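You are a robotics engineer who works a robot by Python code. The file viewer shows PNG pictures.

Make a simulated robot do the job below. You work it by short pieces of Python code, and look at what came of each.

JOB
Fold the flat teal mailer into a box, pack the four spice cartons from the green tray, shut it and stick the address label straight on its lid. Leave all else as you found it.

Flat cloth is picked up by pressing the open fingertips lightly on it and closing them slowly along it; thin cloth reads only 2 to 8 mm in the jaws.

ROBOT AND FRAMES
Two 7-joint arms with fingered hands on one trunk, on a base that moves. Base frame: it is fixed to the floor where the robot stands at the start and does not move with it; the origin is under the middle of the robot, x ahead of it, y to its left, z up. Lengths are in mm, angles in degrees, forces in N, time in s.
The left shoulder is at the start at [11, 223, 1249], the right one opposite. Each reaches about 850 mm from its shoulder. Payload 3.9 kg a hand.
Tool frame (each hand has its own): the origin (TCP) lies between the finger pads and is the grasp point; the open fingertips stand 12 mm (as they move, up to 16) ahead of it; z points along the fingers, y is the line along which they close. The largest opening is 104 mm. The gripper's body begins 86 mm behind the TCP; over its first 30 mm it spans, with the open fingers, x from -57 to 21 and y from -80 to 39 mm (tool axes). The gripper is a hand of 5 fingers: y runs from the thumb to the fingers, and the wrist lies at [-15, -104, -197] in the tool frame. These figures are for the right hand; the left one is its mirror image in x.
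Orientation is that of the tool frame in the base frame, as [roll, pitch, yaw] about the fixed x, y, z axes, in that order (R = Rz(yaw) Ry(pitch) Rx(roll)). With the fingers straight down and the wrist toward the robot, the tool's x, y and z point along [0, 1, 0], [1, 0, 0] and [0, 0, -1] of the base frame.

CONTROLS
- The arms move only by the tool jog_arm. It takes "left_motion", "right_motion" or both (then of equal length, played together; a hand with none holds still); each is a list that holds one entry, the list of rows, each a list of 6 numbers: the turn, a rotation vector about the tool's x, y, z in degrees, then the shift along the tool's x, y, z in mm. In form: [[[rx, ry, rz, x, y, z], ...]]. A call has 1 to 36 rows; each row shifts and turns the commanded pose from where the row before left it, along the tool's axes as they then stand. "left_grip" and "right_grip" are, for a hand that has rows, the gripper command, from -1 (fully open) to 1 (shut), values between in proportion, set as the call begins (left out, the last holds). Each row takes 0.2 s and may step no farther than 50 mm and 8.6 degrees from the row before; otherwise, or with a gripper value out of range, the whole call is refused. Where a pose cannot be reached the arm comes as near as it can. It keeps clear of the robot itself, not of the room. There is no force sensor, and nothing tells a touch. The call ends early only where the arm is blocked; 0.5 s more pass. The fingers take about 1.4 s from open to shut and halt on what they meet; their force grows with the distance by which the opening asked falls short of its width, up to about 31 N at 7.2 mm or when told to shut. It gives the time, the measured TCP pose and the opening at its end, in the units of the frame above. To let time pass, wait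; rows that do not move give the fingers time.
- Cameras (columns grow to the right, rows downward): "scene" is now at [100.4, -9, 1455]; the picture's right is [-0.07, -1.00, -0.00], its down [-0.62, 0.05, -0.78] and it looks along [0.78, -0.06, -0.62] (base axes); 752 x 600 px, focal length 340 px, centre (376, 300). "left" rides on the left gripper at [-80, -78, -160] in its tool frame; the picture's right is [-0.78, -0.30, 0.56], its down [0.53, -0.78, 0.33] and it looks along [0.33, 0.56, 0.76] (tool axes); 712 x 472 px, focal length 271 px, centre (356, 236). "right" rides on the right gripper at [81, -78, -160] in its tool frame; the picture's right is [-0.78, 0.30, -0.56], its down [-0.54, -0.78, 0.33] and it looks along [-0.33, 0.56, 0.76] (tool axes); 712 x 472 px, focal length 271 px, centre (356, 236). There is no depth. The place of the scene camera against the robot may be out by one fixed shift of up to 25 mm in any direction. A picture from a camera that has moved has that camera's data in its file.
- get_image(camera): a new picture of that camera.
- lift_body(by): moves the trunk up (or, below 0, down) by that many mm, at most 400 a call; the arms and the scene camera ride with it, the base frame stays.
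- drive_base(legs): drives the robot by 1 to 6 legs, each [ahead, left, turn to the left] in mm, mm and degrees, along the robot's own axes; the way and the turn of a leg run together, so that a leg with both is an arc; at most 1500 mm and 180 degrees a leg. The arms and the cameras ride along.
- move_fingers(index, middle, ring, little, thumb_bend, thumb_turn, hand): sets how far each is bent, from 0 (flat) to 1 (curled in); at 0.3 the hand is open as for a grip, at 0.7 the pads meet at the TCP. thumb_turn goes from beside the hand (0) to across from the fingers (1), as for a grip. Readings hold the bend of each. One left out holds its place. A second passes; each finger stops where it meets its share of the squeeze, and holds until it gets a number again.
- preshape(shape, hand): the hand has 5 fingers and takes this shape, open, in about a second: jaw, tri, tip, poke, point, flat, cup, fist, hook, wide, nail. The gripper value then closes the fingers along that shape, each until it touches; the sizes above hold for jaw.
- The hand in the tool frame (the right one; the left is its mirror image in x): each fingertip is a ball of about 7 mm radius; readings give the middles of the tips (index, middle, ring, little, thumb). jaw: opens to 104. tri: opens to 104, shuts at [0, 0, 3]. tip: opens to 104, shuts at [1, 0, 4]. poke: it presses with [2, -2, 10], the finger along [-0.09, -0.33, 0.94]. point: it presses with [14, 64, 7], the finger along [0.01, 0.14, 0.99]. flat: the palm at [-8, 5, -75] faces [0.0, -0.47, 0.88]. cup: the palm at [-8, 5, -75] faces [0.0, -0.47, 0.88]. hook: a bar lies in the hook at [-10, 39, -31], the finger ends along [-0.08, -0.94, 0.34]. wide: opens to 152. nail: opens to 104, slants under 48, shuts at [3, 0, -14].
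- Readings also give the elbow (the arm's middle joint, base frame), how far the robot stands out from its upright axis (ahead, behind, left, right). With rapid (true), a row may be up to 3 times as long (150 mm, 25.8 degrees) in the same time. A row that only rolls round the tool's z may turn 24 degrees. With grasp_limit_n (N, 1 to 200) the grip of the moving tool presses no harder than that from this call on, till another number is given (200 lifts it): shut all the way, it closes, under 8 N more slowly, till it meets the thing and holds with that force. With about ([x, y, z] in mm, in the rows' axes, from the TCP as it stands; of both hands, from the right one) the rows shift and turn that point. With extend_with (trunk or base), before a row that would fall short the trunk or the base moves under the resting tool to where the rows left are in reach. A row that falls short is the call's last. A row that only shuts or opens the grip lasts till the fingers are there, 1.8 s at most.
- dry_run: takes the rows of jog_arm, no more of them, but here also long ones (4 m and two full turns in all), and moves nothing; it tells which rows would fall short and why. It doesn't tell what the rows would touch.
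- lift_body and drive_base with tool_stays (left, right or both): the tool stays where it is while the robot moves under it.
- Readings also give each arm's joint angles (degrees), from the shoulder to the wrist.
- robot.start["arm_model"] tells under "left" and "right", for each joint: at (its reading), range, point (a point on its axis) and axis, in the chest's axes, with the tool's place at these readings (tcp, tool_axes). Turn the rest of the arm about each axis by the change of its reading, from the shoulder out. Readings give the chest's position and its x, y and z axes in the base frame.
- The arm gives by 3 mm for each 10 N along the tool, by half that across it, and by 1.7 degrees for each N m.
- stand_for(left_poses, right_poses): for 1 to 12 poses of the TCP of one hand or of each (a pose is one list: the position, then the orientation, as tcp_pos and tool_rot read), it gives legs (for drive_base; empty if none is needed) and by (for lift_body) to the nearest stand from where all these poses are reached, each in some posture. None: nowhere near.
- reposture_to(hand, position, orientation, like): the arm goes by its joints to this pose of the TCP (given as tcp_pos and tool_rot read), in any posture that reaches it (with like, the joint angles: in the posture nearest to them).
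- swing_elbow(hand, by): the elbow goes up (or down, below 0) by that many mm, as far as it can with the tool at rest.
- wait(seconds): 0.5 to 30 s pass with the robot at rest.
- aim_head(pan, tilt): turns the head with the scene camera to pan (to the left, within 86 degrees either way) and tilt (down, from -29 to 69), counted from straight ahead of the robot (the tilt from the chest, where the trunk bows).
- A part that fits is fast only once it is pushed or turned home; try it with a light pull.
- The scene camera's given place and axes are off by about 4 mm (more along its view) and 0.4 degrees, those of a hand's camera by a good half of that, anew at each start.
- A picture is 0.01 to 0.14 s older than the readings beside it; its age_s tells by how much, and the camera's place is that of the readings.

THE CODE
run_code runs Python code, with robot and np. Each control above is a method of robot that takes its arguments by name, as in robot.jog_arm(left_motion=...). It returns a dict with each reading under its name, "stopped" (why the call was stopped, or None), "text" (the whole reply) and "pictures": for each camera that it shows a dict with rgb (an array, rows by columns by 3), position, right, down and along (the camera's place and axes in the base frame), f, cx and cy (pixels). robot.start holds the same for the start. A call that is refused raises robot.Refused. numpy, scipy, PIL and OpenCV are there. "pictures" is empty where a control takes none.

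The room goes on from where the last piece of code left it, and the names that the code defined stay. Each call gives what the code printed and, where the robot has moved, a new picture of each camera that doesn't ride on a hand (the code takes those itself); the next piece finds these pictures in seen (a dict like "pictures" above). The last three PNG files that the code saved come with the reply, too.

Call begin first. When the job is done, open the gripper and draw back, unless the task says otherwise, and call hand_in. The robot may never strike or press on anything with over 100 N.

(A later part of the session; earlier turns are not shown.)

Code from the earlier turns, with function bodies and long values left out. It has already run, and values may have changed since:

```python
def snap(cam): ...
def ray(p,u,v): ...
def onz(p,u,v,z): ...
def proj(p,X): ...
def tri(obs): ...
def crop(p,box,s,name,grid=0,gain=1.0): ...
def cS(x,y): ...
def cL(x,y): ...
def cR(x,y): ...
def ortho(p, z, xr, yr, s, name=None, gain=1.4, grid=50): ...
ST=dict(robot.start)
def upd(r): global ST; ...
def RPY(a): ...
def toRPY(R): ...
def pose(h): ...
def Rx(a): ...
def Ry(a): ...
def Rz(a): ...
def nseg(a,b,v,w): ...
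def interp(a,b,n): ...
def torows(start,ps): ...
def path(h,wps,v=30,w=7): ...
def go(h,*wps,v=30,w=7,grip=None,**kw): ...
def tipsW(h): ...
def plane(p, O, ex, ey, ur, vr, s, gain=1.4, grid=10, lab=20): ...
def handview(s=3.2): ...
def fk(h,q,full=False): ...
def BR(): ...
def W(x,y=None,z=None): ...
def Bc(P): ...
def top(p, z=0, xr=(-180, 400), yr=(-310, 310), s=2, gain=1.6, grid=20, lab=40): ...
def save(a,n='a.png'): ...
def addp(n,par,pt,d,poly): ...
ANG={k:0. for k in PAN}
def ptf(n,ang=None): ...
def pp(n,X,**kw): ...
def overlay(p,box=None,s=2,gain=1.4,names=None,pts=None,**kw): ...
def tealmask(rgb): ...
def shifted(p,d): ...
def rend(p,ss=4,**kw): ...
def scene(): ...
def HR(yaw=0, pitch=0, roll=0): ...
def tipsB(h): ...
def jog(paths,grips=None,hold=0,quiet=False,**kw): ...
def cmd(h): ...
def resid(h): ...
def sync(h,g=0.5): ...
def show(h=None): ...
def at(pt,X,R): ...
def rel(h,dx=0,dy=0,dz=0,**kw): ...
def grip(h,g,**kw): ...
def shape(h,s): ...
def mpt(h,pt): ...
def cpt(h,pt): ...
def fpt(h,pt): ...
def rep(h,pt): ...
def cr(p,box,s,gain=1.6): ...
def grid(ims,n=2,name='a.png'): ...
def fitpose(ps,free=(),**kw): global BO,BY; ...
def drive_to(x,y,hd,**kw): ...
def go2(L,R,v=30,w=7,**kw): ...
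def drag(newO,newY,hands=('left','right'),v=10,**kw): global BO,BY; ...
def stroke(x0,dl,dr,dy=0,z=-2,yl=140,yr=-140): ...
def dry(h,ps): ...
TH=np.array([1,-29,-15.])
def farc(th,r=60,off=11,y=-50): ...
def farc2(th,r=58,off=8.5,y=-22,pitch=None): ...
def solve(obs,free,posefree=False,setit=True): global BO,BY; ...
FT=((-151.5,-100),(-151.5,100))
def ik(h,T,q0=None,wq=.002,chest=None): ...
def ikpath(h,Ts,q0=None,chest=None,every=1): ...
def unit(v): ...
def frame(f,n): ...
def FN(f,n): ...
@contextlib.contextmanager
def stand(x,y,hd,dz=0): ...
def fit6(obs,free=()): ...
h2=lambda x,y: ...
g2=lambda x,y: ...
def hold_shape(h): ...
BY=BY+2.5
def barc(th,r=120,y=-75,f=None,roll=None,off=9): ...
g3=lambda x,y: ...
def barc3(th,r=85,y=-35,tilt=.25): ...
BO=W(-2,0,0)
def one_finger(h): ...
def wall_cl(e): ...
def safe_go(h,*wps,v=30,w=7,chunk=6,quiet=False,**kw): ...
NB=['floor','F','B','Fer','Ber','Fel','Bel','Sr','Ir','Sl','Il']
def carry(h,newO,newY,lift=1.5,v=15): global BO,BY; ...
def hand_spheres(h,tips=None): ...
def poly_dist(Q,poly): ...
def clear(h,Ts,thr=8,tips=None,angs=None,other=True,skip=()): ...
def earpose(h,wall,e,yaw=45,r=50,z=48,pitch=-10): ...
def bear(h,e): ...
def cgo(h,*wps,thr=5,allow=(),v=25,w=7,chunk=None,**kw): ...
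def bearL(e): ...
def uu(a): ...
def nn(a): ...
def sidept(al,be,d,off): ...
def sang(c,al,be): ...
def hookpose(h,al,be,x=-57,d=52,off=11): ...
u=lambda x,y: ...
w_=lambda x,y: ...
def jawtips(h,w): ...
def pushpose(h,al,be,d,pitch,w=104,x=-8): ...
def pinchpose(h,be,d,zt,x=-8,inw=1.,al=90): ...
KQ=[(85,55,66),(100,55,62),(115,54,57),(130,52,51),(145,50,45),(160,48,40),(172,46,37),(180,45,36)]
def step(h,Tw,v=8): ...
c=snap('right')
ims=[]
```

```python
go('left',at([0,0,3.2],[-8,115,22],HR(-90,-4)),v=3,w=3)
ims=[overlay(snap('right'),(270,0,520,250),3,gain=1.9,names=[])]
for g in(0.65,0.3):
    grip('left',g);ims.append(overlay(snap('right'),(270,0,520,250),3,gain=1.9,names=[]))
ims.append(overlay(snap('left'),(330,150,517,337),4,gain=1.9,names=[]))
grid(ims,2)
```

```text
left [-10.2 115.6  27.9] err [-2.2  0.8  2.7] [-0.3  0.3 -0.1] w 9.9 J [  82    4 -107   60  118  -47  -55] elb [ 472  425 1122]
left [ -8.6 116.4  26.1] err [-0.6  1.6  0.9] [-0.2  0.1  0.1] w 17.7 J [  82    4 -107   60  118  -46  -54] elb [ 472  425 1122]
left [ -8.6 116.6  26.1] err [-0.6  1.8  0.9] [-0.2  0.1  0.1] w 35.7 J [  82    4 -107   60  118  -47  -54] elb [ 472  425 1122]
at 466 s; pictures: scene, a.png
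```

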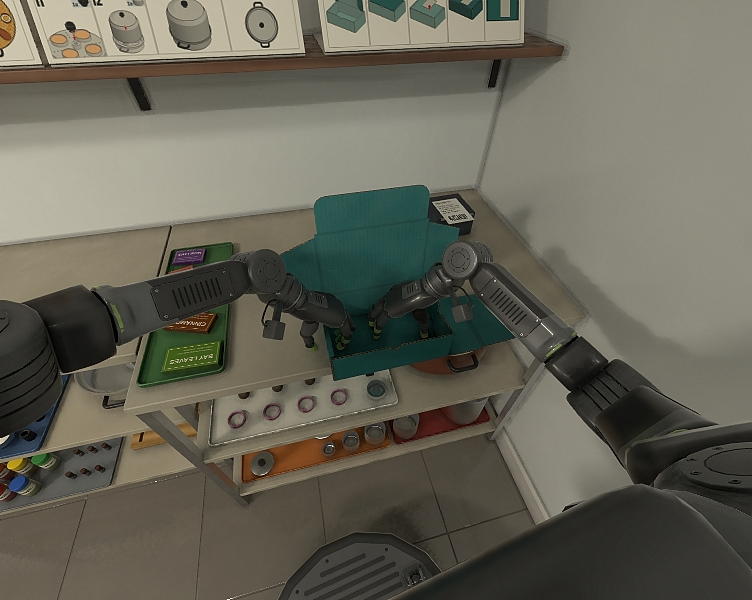

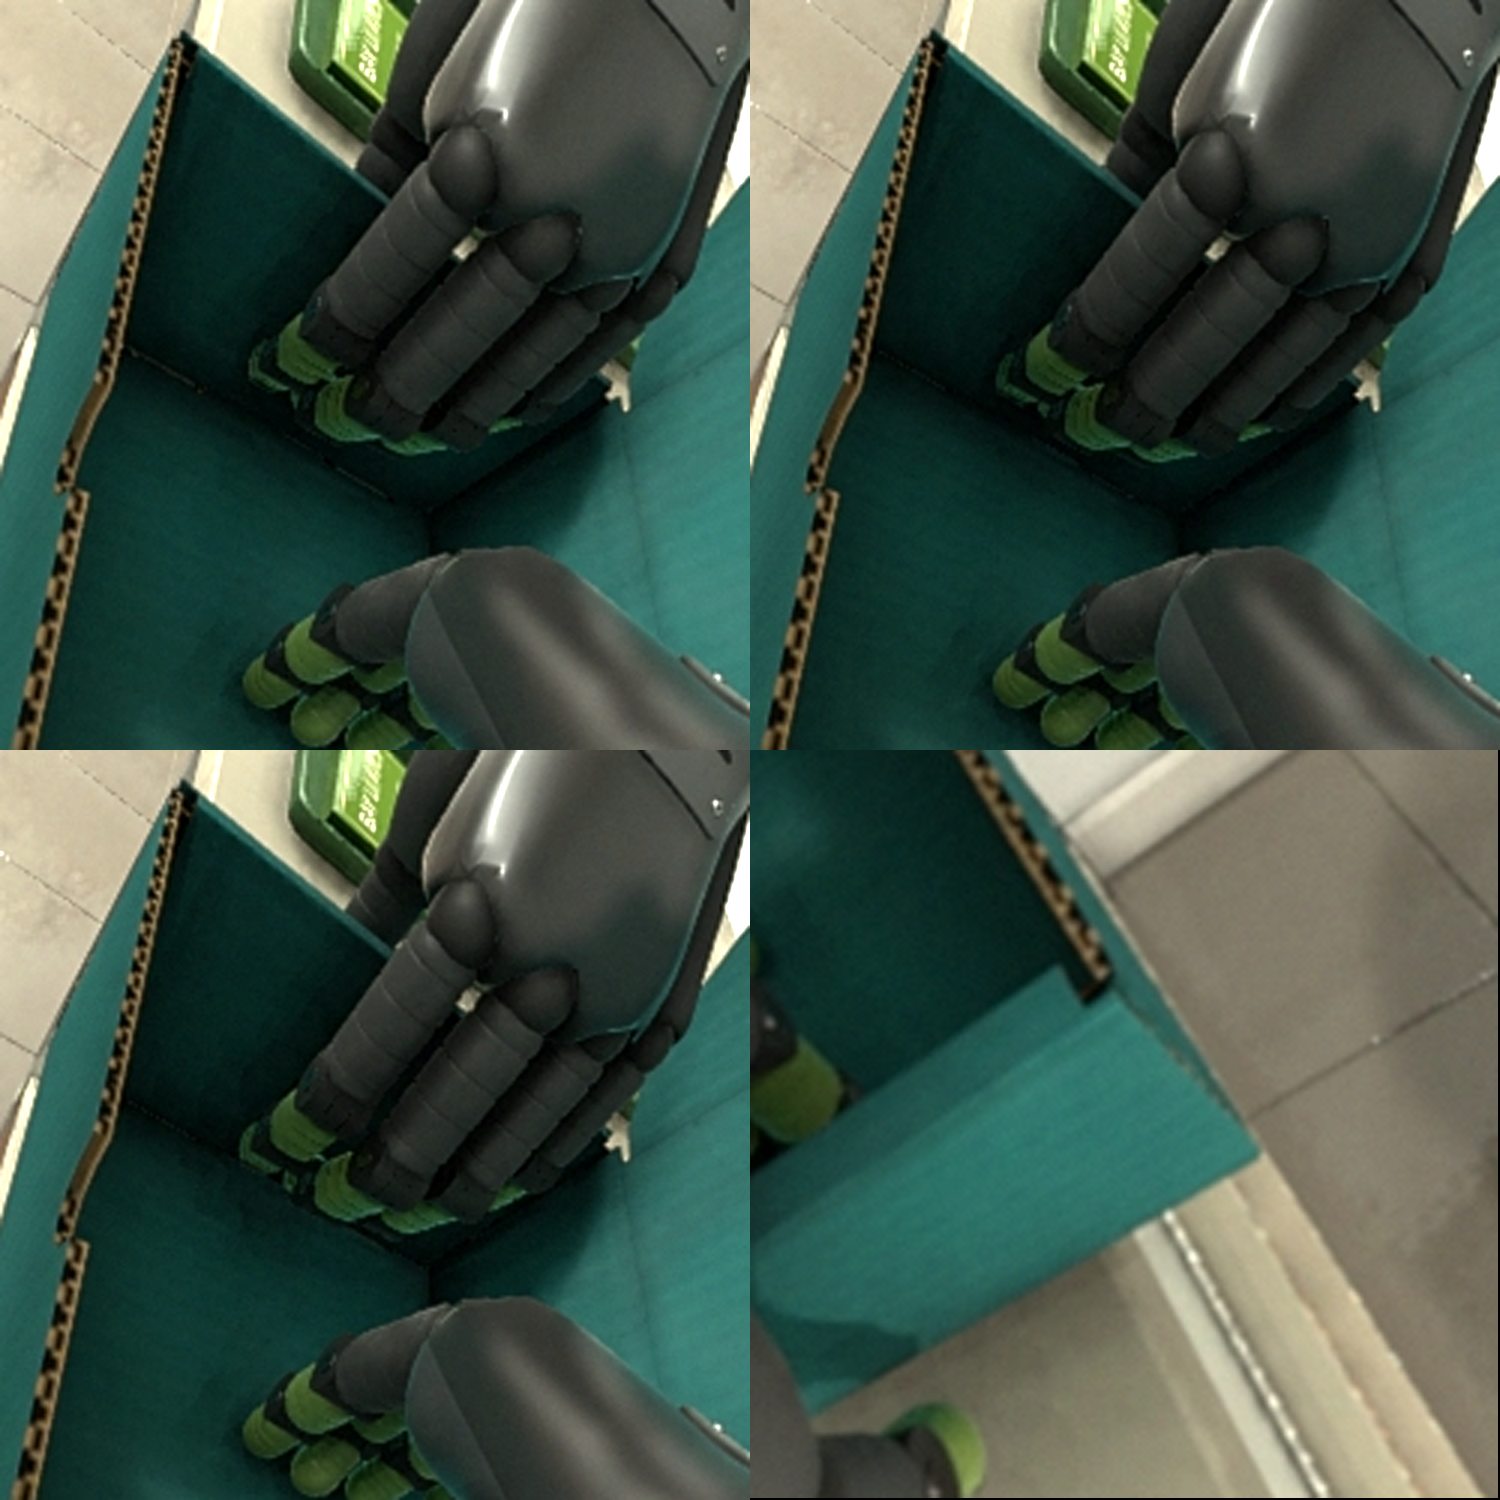

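```python
ANG.update(sang('l',90,180));ANG.update(Fel=90,Bel=90,F=89,B=87,lid=0)
rel('right',dz=20,quiet=True)
cgo('right',W(-5,-38,125),(W(-70,-170,140),HR(35,10)),thr=3)
s=scene();fitpose([s])
go('left',(W(-8,116,30),HR(-90,0)),v=10)
grip('left',0.9)
s=scene();fitpose([s])
carry('left',[615,62],-6.7,lift=.5)
grip('left',0.3,quiet=True);rel('left',dz=75)
s=scene();fitpose([s]);save(overlay(s,(200,150,600,420),3))
```

```text
right [ -72.6 -172.2  137.4] err [-2.6 -2.2 -2.6] [-0.3  0.1  0.2] w 89.7 J [ -7  50  23 120  72 -71 -17] elb [ 123 -278  980]
fit [606.8 -14.9 785. ] -6.79 {} 1061
left [ -8.5 116.8  30.6] err [-0.5  0.8  0.6] [-0.  -0.1 -0.3] w 37.0 J [  81    7 -104   62  119  -45  -57] elb [ 473  437 1111]
left [ -8.7 116.2  30.4] err [-0.7  0.2  0.4] [-0.1 -0.1 -0.4] w 7.3 J [  81    7 -104   62  119  -45  -57] elb [ 473  437 1111]
fit [616.5 -15.  785. ] -2.21 {} 1097
left [ -6.5 193.5  32.4] err [-2.7  0.3  2.4] [ 0.2 -0.1 -0. ] w 7.4 J [  81   17 -103   67  122  -50  -66] elb [ 467  497 1116]
left [ -9.4 114.4 104.5] err [-1.  -1.7 -0.5] [ 0.3 -0.2 -0. ] w 35.6 J [  88   19 -101   73  122  -54  -60] elb [ 470  507 1156]
fit [609.4  62.8 785. ] -7.7 {} 1094
at 478 s; pictures: scene, a.png
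```

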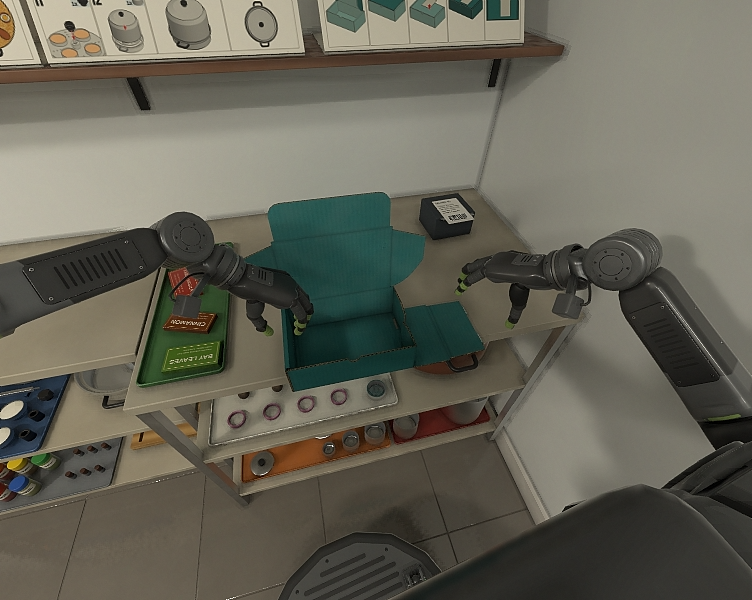

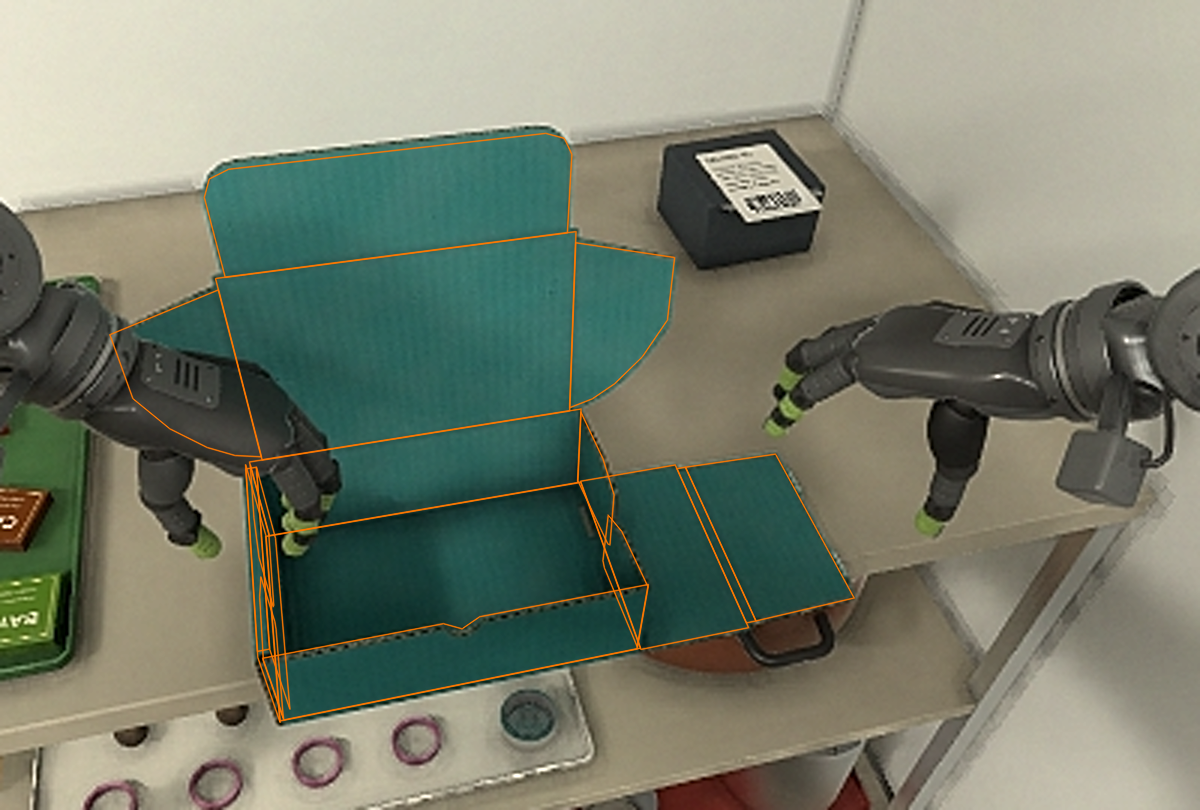

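```python
grip('left',-0.7,quiet=True)
cgo('left',W(-8,110,125),(W(0,38,125),HR(-75,0)),W(0,38,25),thr=3)
go('left',W(0,38,3.5),v=10)
shape('right','nail');grip('right',0.2,quiet=True)
AB=[(0,0),(10,7),(20,13),(30,19),(40,24),(50,26),(65,26),(75,26),(85,26),(90,35),(90,55)]
Ts=[hookpose('right',*ab,x=-58,d=59) for ab in AB];clear('right',Ts,angs=[sang('r',*ab) for ab in AB])
pre=[at(TH,[-105,-263,70],HR(5,35)),at(TH,[-100,-263,-17],HR(5,35)),at(TH,[-58,-263,-17],HR(5,35))]
ps=path('right',pre+Ts);ikpath('right',ps,every=3);dry('right',ps)
```

```text
left [-1.9 41.4 27.7] err [-1.9  3.4  2.7] [-0.2 -0.1 -0.2] w 89.3 J [  84    9 -112   70  112  -32  -34] elb [ 476  448 1133]
left [-1.  39.3  8.8] err [-1.   1.3  5.3] [-0.6 -0.6 -0.2] w 88.7 J [  83    8 -113   68  114  -30  -37] elb [ 473  448 1121]
right 11 poses: thumb-Ir -5@0, middle-Ir 4@2, index-Ir 2@4
0 [-11  45  25 122  66 -67 -16] e0.0 elb [ 106 -261  958] wrist [-183 -333  295]
3 [-20  26  29 127  51 -51 -17] e0.0 elb [  47 -176  907] wrist [-240 -314  226]
6 [-24  14  26 122  45 -32 -23] e0.0 elb [  17 -108  890] wrist [-267 -293  147]
9 [-21  17  19 109  49 -22 -29] e0.0 elb [  36 -121  886] wrist [-243 -293   89]
12 [-16  15  21 110  45 -28 -26] e0.0 elb [  60 -115  877] wrist [-221 -292  111]
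15 [-14  13  24 118  38 -40 -19] e0.0 elb [  73 -105  871] wrist [-219 -284  161]
18 [-10  11  23 126  30 -50 -13] e0.0 elb [ 94 -91 864] wrist [-216 -258  204]
21 [ -4   6  17 133  19 -62  -8] e0.0 elb [128 -62 856] wrist [-213 -210  245]
24 [  0  -2   7 136   4 -66  -6] e0.0 elb [149 -12 854] wrist [-212 -144  261]
26 [ -2  -8   1 133  -4 -62  -5] e0.0 elb [138  21 856] wrist [-212 -104  244]
every row is in reach
right
at 487 s; pictures: scene
```

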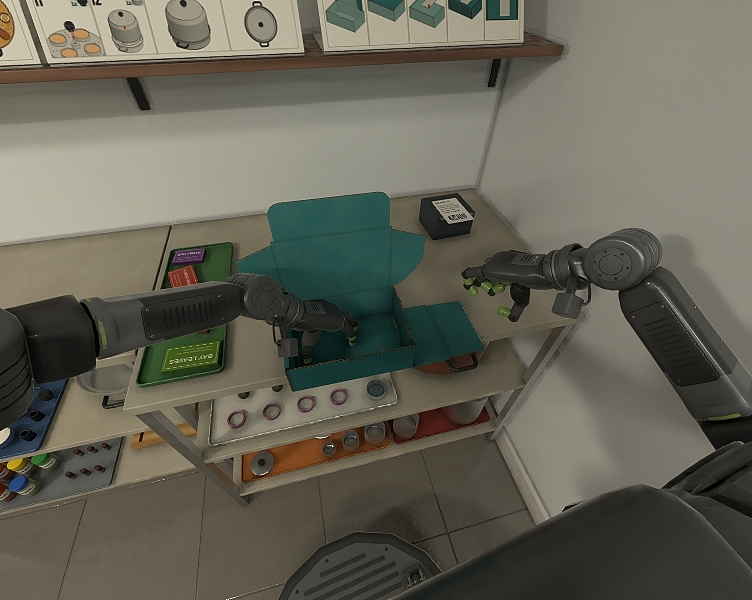

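```python
safe_go('right',*pre[:2]);safe_go('right',pre[2],v=10)
a=snap('right')
safe_go('right',*Ts[:6],v=12)
b=snap('right')
grid([overlay(a,s=1,names=NB),overlay(b,s=1,names=NB,**sang('r',50,26))],2)
```

```text
right [ -68.8 -261.   -15. ] err [-1.1  0.2 -2.3] [-0.4 -0.  -0.3] w 41.5 J [-26  16  20 112  50 -20 -30] elb [  17 -118  896]
right [ -25.6 -261.9  -14.2] err [ 0.1 -0.7 -1.5] [-0.4 -0.  -0.2] w 41.5 J [-17  16  19 107  48 -23 -29] elb [  56 -118  882]
right [ -26.7 -195.4  118.5] err [-1.3 -0.1 -1.3] [ 0.  -0.1 -0.1] w 41.4 J [ -8  12  18 132  22 -57  -4] elb [108 -96 866]
at 497 s; pictures: scene, a.png
```

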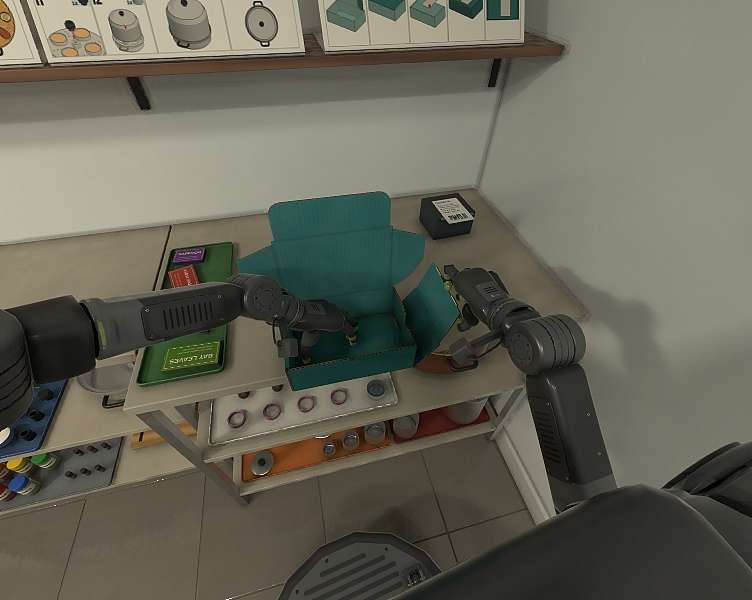

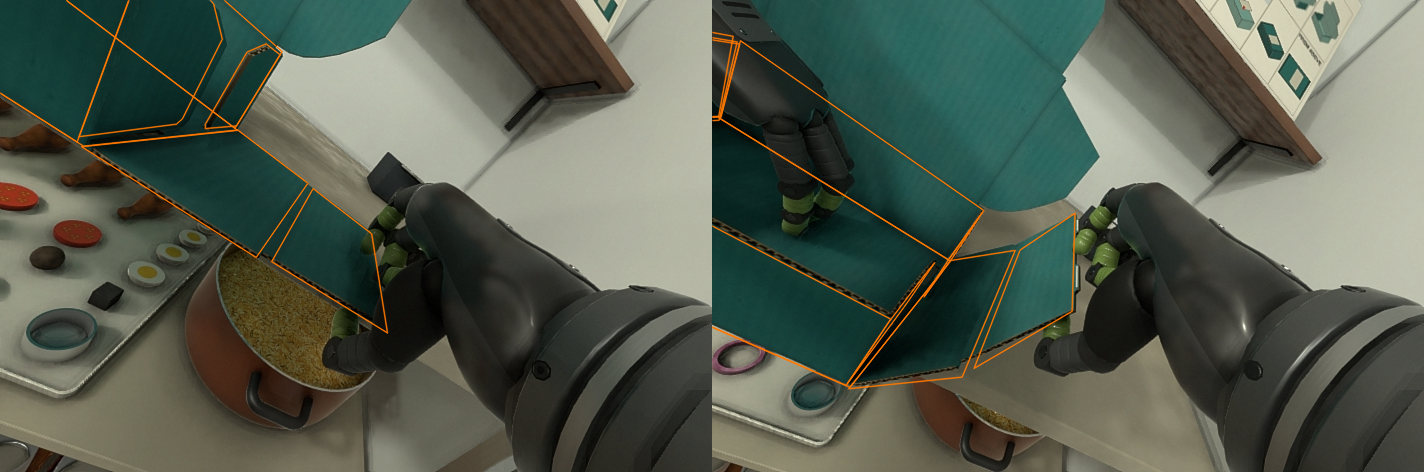

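```python
safe_go('right',*Ts[6:],v=12,chunk=36)
a=snap('left')
safe_go('right',*Ts[-2:5:-1],hookpose('right',55,20,x=-58,d=59),hookpose('right',42,12,x=-58,d=61),v=20,chunk=36)
rel('right',dy=-10,dz=-6,quiet=True);rel('right',dx=-55,dy=-10,quiet=True)
ANG.update(sang('r',43,13))
b=snap('right');c=snap('left')
grid([overlay(a,s=1,names=NB,**sang('r',90,55)),overlay(b,s=1,names=NB)],2);save(overlay(c,(160,0,560,472),3,gain=1.8,names=NB),'b.png')
```

```text
right [-25.6 -69.8 124.9] err [-0.2  2.6 -0.7] [-0.4 -0.3  0. ] w 42.3 J [ -1  13 -11 134  -9 -64  20] elb [148 -94 859]
right [ -26.1 -224.1   99.9] err [-0.6  0.2 -0.1] [-0.4  0.2  0.1] w 41.5 J [-16  32  13 128  19 -43  17] elb [  73 -197  916]
at 505 s; pictures: scene, a.png, b.png
```

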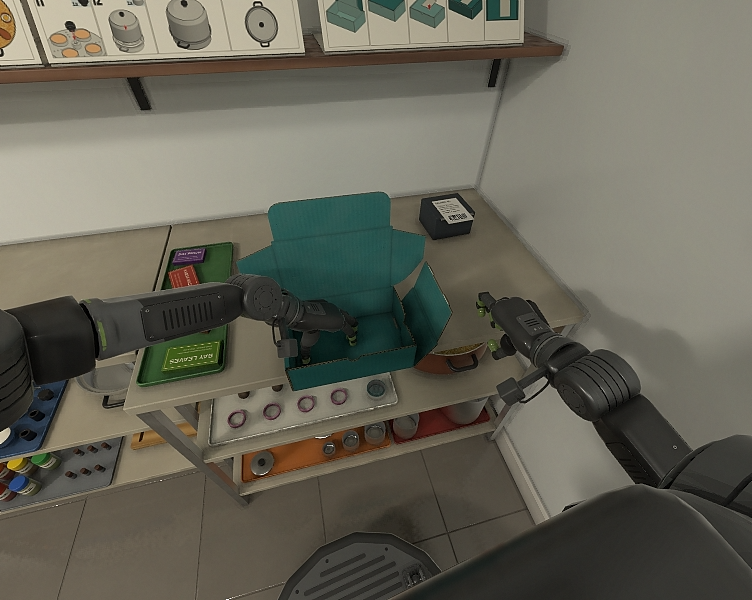

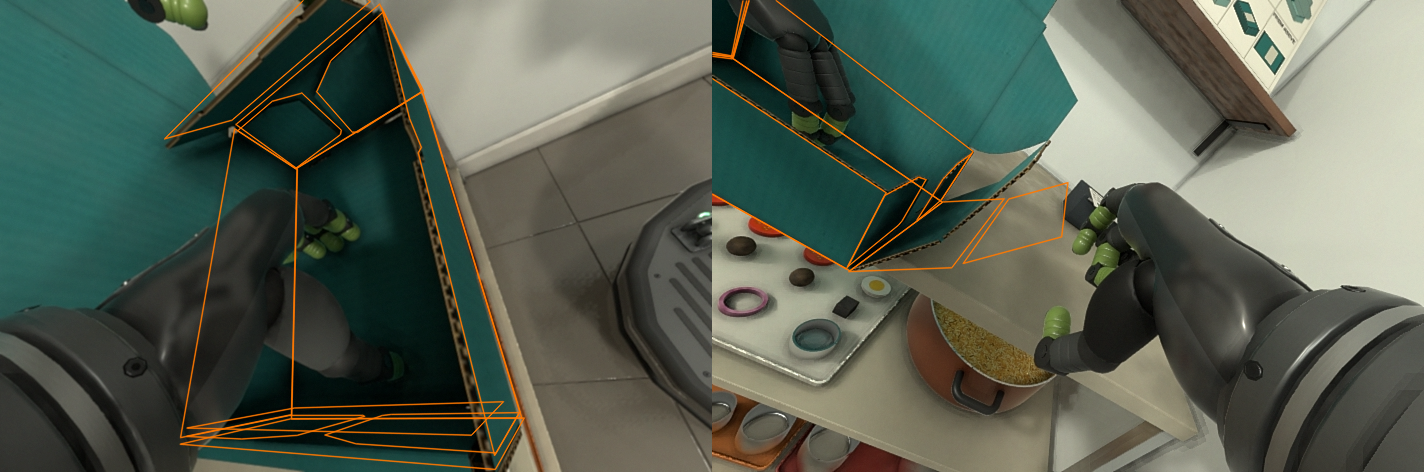

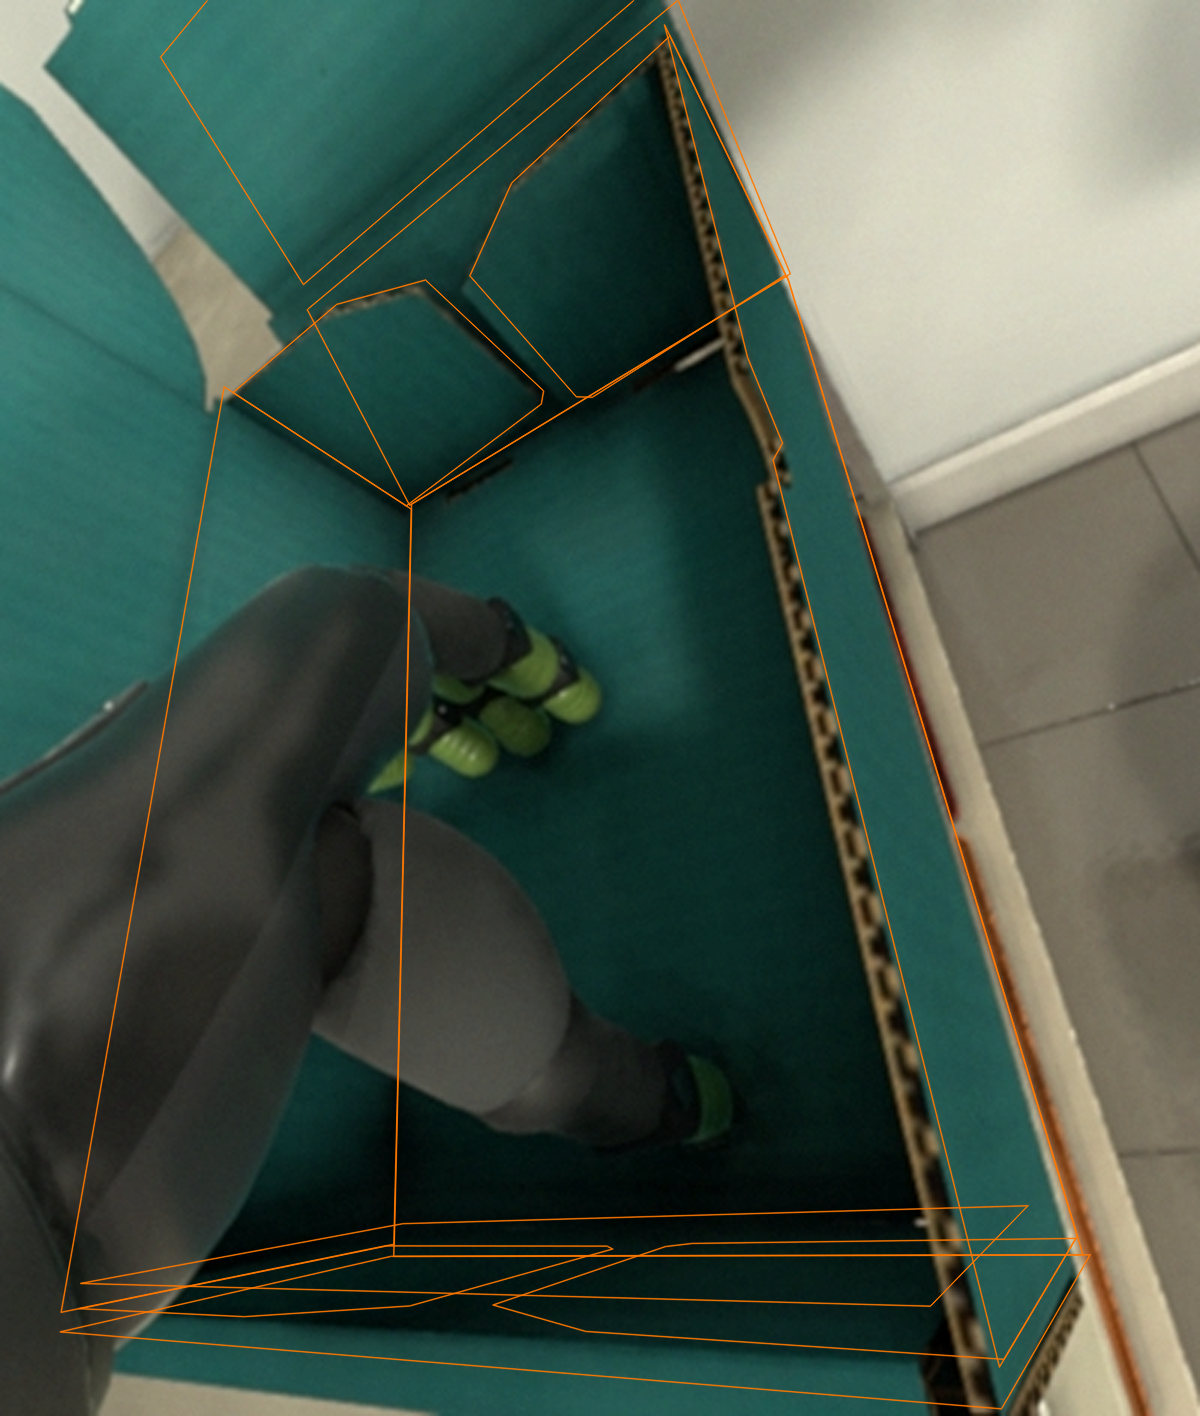

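```python
ANG.update(sang('r',56,22))
w_=lambda x,y:(160+x/3,y/3)
solve([(c,w_(404,513),'floor',(75,-117)),(c,w_(480,479),'floor',(40.5,-113.5)),(c,w_(209,410),'lid',(153,-110)),(c,w_(661,52),'F',(-151.5,-117)),(c,w_(44,67),'Ir',(70.5,-278)),(c,w_(975,1400),'F',(-151.5,115)),
 (b,(850-712,269),'floor',(-77,-119)),(b,(888-712,194),'F',(-151.5,-117)),(b,(1049-712,143),'Ir',(-70.5,-278))],['F','B','Sr','Ir'],posefree=True)
cgo('right',(W(-100,-265,140),HR(35,15)))
shape('right','jaw');grip('right',-1,quiet=True)
T0=at([0,60,4],[-8,-222,118],HR(90,10))
KPr=[(68,26,60,14),(78,27,58,18),(87,30,56,20),(90,45,55,20),(90,65,55,20)]
ps=path('right',[(W(-35,-285,135),HR(75,10)),T0]+[pushpose('right',*k)[0] for k in KPr]);ikpath('right',ps,every=3);
```

```text
{'F': 87.3, 'B': 88.8, 'Sr': 67.8, 'Ir': -10.1} [614.6  65.5 785. ] -7.63 res [ -0.1   2.6  -2.4   2.6   0.8   1.   -1.8  -3.5  -6.9  -0.6  -0.3  -5.7  -1.1  -4.   -4.   -5.8 -18.9  14.9]
right [-101.4 -264.4  139.1] err [-1.4  0.6 -0.9] [-0.4 -0.3  0.1] w 41.5 J [-51  67  45 124  87 -39 -19] elb [  54 -325 1099]
0 [-47  71  40 118  99 -41 -32] e0.0 elb [  77 -337 1108] wrist [-191 -378  305]
3 [-42  91  28  99 136 -46 -71] e0.0 elb [ 160 -351 1181] wrist [-112 -410  309]
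6 [-62 109  36  80 159 -59 -99] e0.0 elb [ 251 -331 1219] wrist [ -35 -421  303]
9 [ -63  116   34   79  161  -59 -105] e5.9 elb [ 285 -315 1233] wrist [   7 -400  289]
12 [ -63  117   37   89  161  -50 -100] e9.8 elb [ 289 -312 1236] wrist [   7 -347  279]
15 [-63 123  35  97 161 -36 -96] e16.1 elb [ 315 -294 1248] wrist [   7 -292  245]
at 508 s; pictures: scene
```

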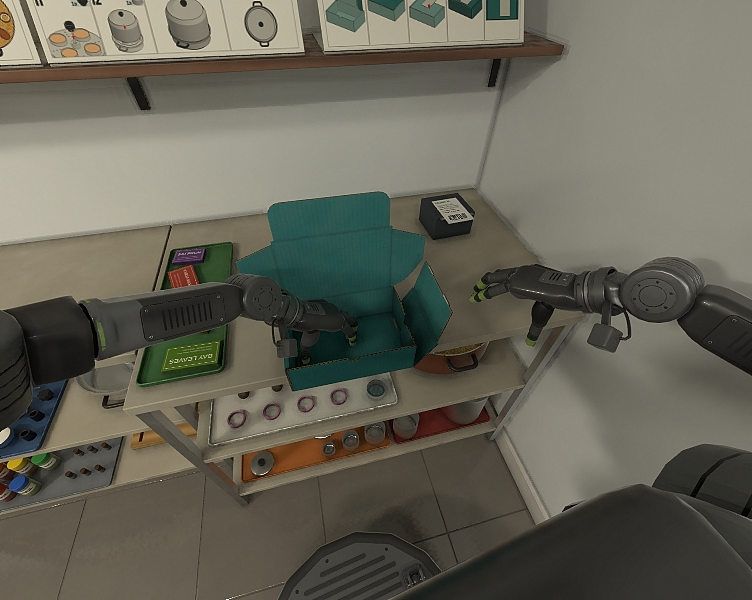

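```python
upd(robot.swing_elbow(hand='right',by=-170));show('right')
ANG.update(sang('r',56,22))
solve([(c,w_(404,513),'floor',(75,-117)),(c,w_(480,479),'floor',(40.5,-113.5)),(c,w_(209,410),'lid',(153,-110)),(c,w_(661,52),'F',(-151.5,-117)),(c,w_(44,67),'Ir',(70.5,-278)),(c,w_(975,1400),'F',*FT),
 (b,(850-712,269),'floor',(-77,-119)),(b,(888-712,194),'F',(-151.5,-117)),(b,(944-712,241),'Sr',(-77,-196.5))],['F','B','Sr','Ir'],posefree=True)
T0=at([0,60,4],[-8,-222,118],HR(90,10))
ps=path('right',[(W(-35,-285,135),HR(75,10)),T0]+[pushpose('right',*k)[0] for k in KPr]);ikpath('right',ps,every=3);
save(overlay(snap('right'),s=2,names=NB))
```

```text
right [-102.1 -263.6  139.4] err [-2.1  1.4 -0.6] [-0.1 -0.2 -0.1] w 104.0 J [-12  36  37 124  73 -78 -27] elb [  96 -226  930]
{'F': 88.8, 'B': 86.3, 'Sr': 56.9, 'Ir': 10.9} [612.6  63.3 785. ] -7.61 res [ 1.   0.4 -1.3  0.3  0.2  0.2 -2.7 -5.1 -0.4 -0.5  0.   0.5 -0.9  0.1 -3.6 -1.   0.9]
0 [ -8  40  33 117  78 -80 -34] e0.0 elb [ 114 -242  940] wrist [-190 -376  305]
3 [  7  48  21  99  89 -89 -53] e0.0 elb [ 177 -271  970] wrist [-111 -409  309]
6 [  26   49    5   80   91 -101  -72] e0.0 elb [ 245 -271  994] wrist [ -35 -421  303]
9 [  35   44   -2   71   90 -106  -80] e0.0 elb [ 285 -254  998] wrist [   7 -400  289]
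12 [  33   39   -1   77   92 -102  -73] e0.0 elb [ 289 -229  974] wrist [   7 -347  279]
15 [ 31  33  -4  80  89 -96 -72] e0.0 elb [ 290 -201  950] wrist [   7 -292  245]
at 510 s; pictures: scene, a.png
```

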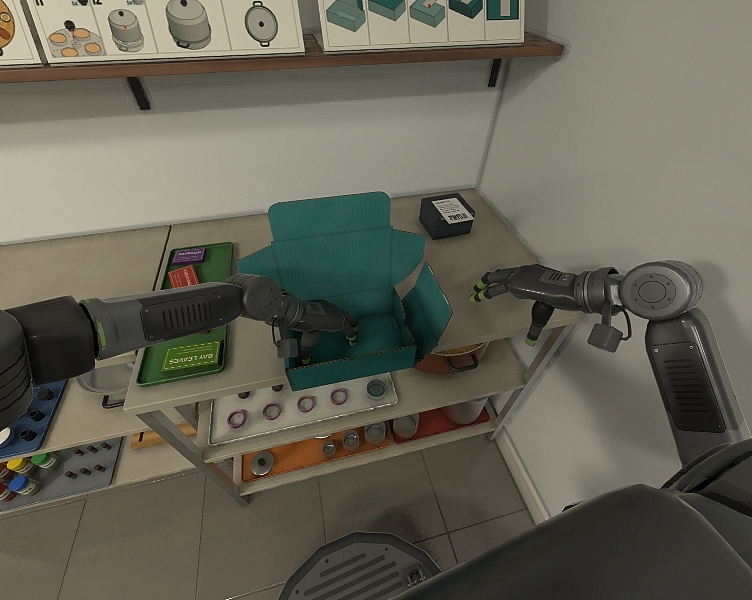

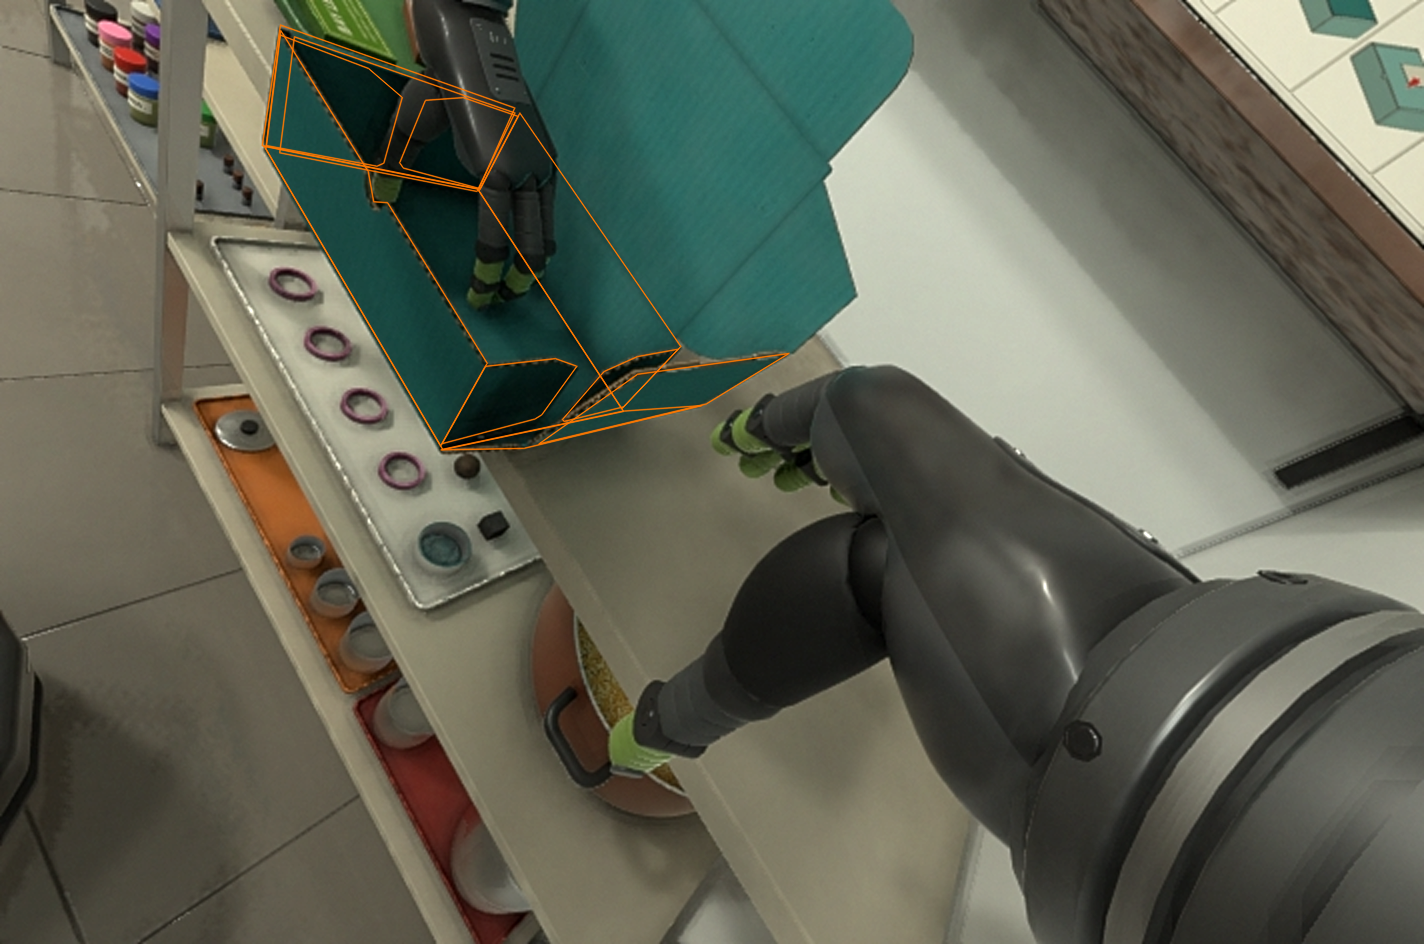

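```python
import inspect
p=scene(); save(p['rgb'],'s.png') if 'rgb' in p else None
print(KPr,KQ,ANG,BO,BY)
```

```text
[(68, 26, 60, 14), (78, 27, 58, 18), (87, 30, 56, 20), (90, 45, 55, 20), (90, 65, 55, 20)] [(85, 55, 66), (100, 55, 62), (115, 54, 57), (130, 52, 51), (145, 50, 45), (160, 48, 40), (172, 46, 37), (180, 45, 36)] {'floor': 0.0, 'F': 88.8, 'B': 86.3, 'lid': 0, 'T': 5, 'Fel': 90, 'Bel': 90, 'Sl': 90, 'Pl': 90.0, 'Il': 90.0, 'Wl': 0.0, 'Fer': 93.0, 'Ber': 86.4, 'Sr': 56.9, 'Pr': 11.0, 'Ir': 10.9, 'Wr': 0.0} [612.6  63.3 785. ] -7.608835656445104
at 510 s; pictures: s.png
```

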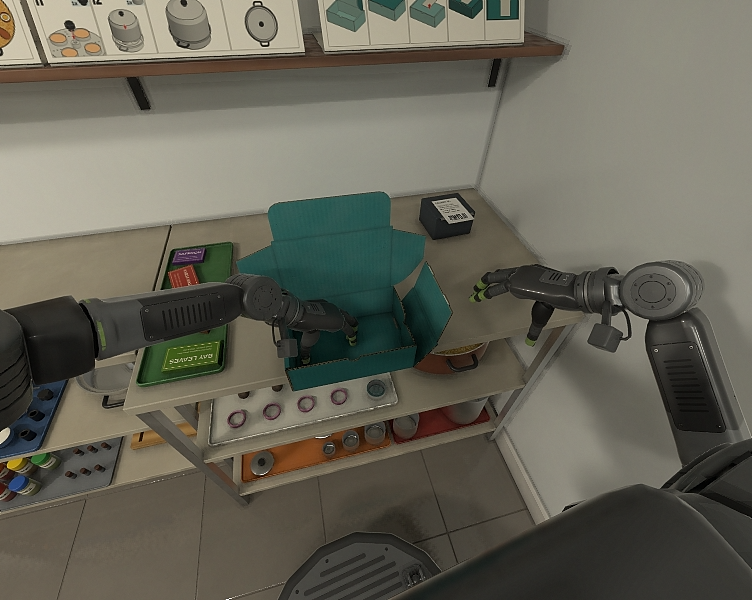

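```python
cgo('right',(W(-35,-285,135),HR(75,10)),T0)
print(ST['right_elbow'],wall_cl(ST['right_elbow']))
p=scene();r=snap('right')
grid([overlay(p,(220,170,560,420),2),cr(r,(0,0,712,472),1,1.3)],2,'a.png')
```

```text
right [  -9.4 -281.9  110.5] err [-1.4 -0.2 -1. ] [-0.2  0.2  0. ] w 104.0 J [  36   48   -6   69   92 -105  -83] elb [ 280 -269 1008]
[280.1, -269.0, 1008.0] 126.05200000000002
at 512 s; pictures: scene, a.png
```

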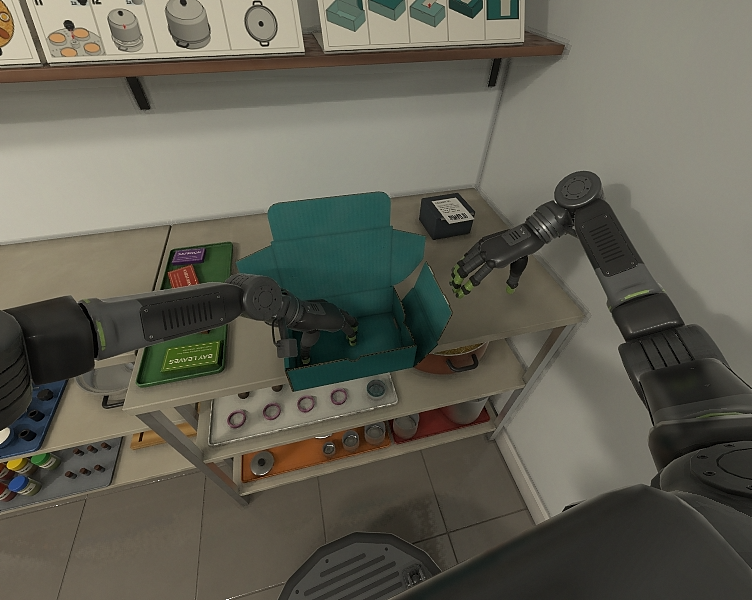

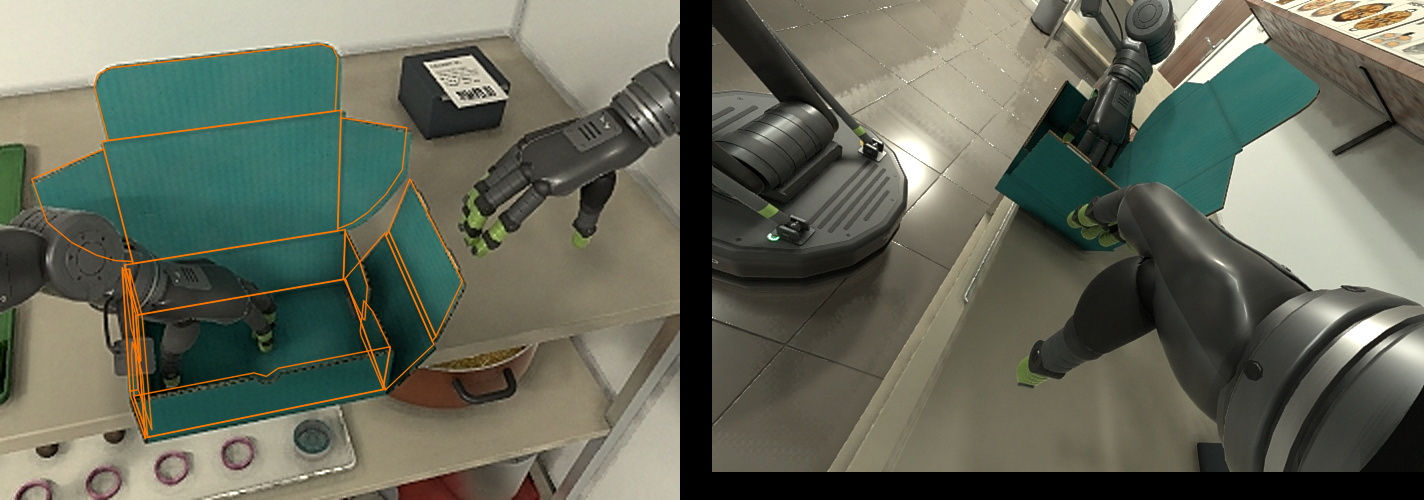

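```python
h='right'
Ts=[pushpose(h,*k)[0] for k in KPr]
clear(h,Ts,angs=[sang('r',*k[:2]) for k in KPr])
safe_go(h,*Ts[:3],v=12)
p=scene();r=snap('right');l=snap('left')
grid([overlay(p,(220,170,560,420),2,**sang('r',87,30)),cr(r,(0,0,712,472),1,1.3),cr(l,(0,0,712,472),1,1.3)],2,'a.png')
```

```text
right 5 poses: ring-Ir 3@0, middle-Ir 1@4, index-Ir 2@4
right [  -8.8 -162.4  117.2] err [-0.8 -0.4 -1.5] [-0.1 -0.1 -0.2] w 103.9 J [ 32  40  -6  80  97 -96 -72] elb [ 284 -236  971]
at 516 s; pictures: scene, a.png
```

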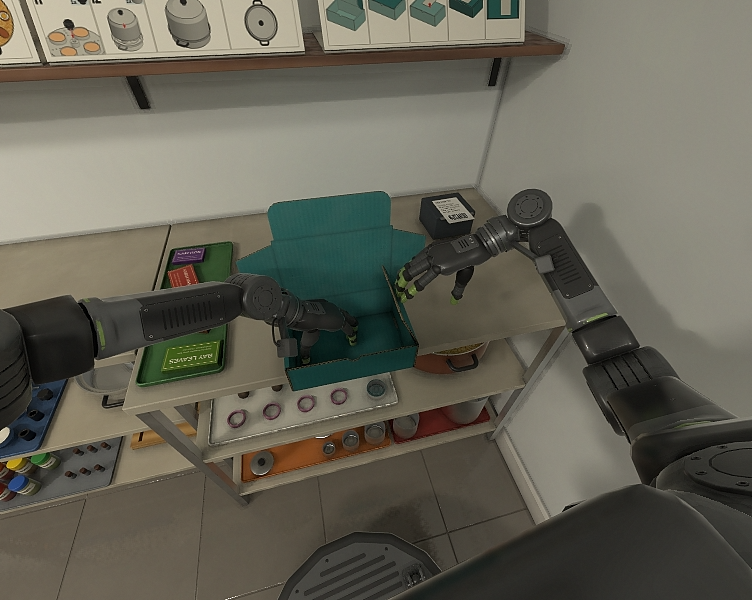

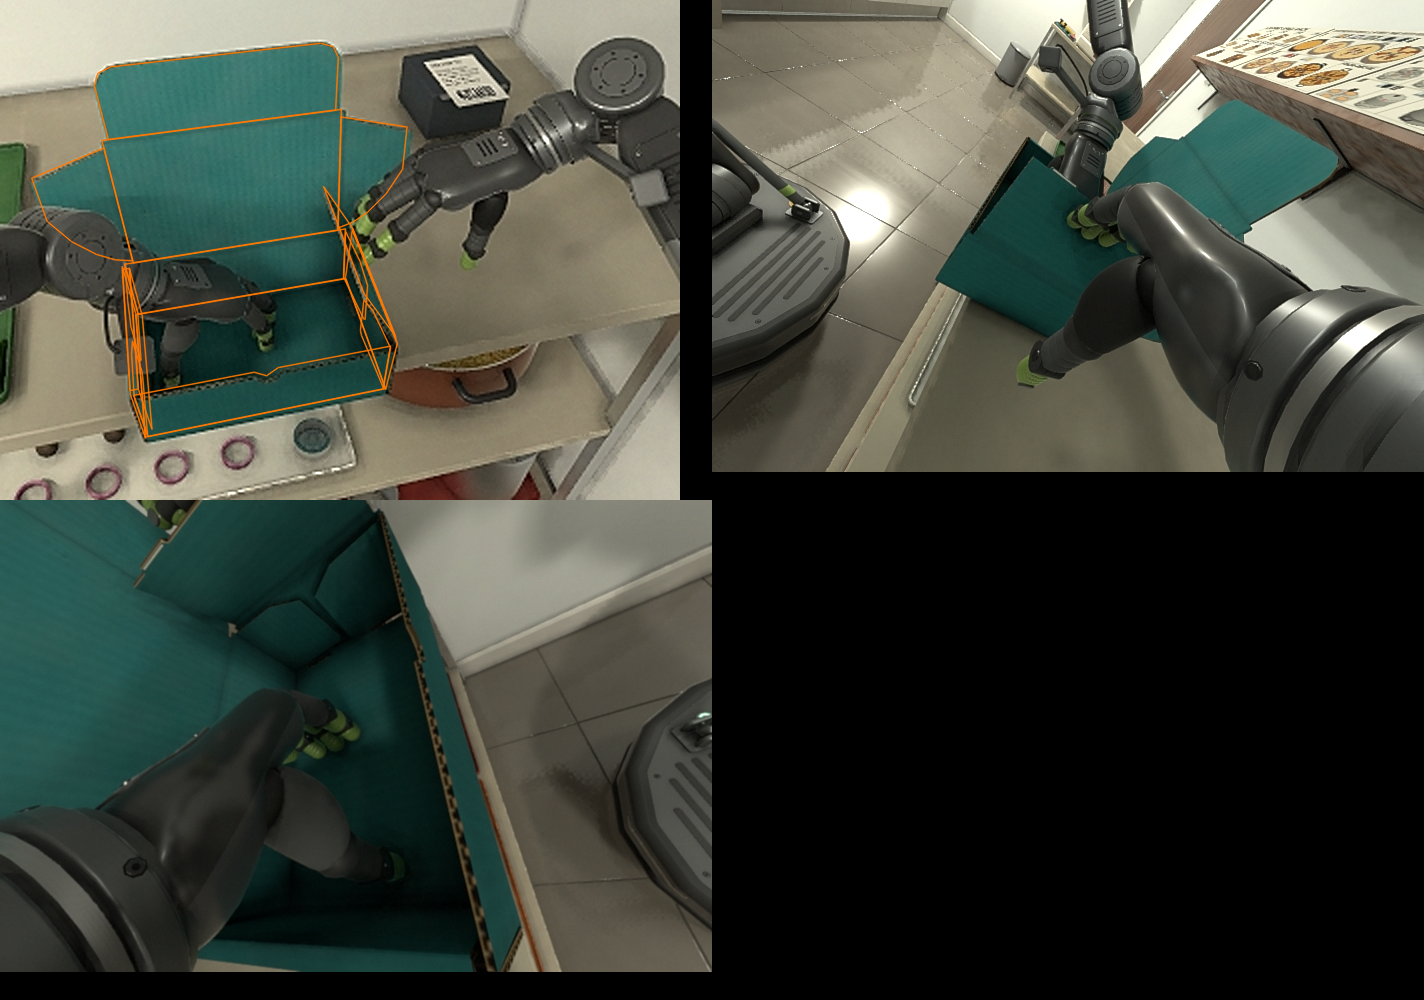

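```python
safe_go(h,*Ts[3:],v=10)
step(h,pushpose(h,90,75,56,21,w=80))
p=scene();r=snap('right');l=snap('left')
k=sang('r',90,75)
grid([overlay(p,(220,170,560,420),2,**k),overlay(r,None,1,1.3,['Sr','Ir','F'],**k),overlay(l,None,1,1.6,['Sr','Ir','F','floor'],**k)],2,'a.png')
for k in KQ: 
    T,w=pinchpose(h,*k);clear(h,[T],tips=jawtips(h,w),angs=[sang('r',90,k[0])])
```

```text
right [  -9.5 -128.8   93.1] err [-1.5 -1.6 -2. ] [-0.  -0.1 -0.1] w 103.9 J [ 30  37  -8  82  94 -92 -72] elb [ 284 -219  954]
w 80 61.5 err [-0.4 -1.7 -0.8] [-0.1 -0.2 -0.2] tips [ -74.9   98.8  -74.1   99.  -145.1   72.8]
right 1 poses: thumb-Fer 7@0, thumb-Sr -1@0, thumb-Pr 3@0, middle-Ir -0@0, index-Ir -0@0, ring-Ir 4@0
right 1 poses: thumb-Fer 6@0, thumb-Sr -1@0, thumb-Pr 4@0, middle-Ir -0@0, index-Ir -0@0, ring-Ir 4@0
right 1 poses: thumb-Fer 5@0, thumb-Sr -1@0, thumb-Pr 5@0, middle-Ir -0@0, index-Ir -0@0, ring-Ir 4@0
right 1 poses: thumb-Fer 5@0, thumb-Ber 8@0, thumb-Sr -1@0, thumb-Pr 6@0, middle-Ir -0@0, index-Ir -0@0, ring-Ir 4@0
right 1 poses: thumb-Fer 5@0, thumb-Ber 8@0, thumb-Sr -1@0, thumb-Pr 7@0, middle-Ir -0@0, index-Ir -0@0, ring-Ir 3@0
right 1 poses: thumb-Fer 5@0, thumb-Ber 7@0, thumb-Sr -1@0, thumb-Pr 7@0, middle-Ir 0@0, index-Ir 0@0, ring-Ir 3@0
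right 1 poses: thumb-Fer 5@0, index-Fer 8@0, thumb-Ber 7@0, thumb-Sr -1@0, thumb-Pr 8@0, middle-Ir 0@0, little-Ir 7@0, index-Ir 0@0, ring-Ir 2@0
right 1 poses: thumb-Fer 5@0, middle-Fer 5@0, index-Fer 2@0, thumb-Ber 7@0, thumb-Sr -1@0, middle-Sr 7@0, index-Sr 7@0, thumb-Pr 7@0, thumb-Ir 6@0, middle-Ir 0@0, little-Ir 6@0, ring-Ir 2@0, index-Ir 0@0
at 519 s; pictures: scene, a.png
```

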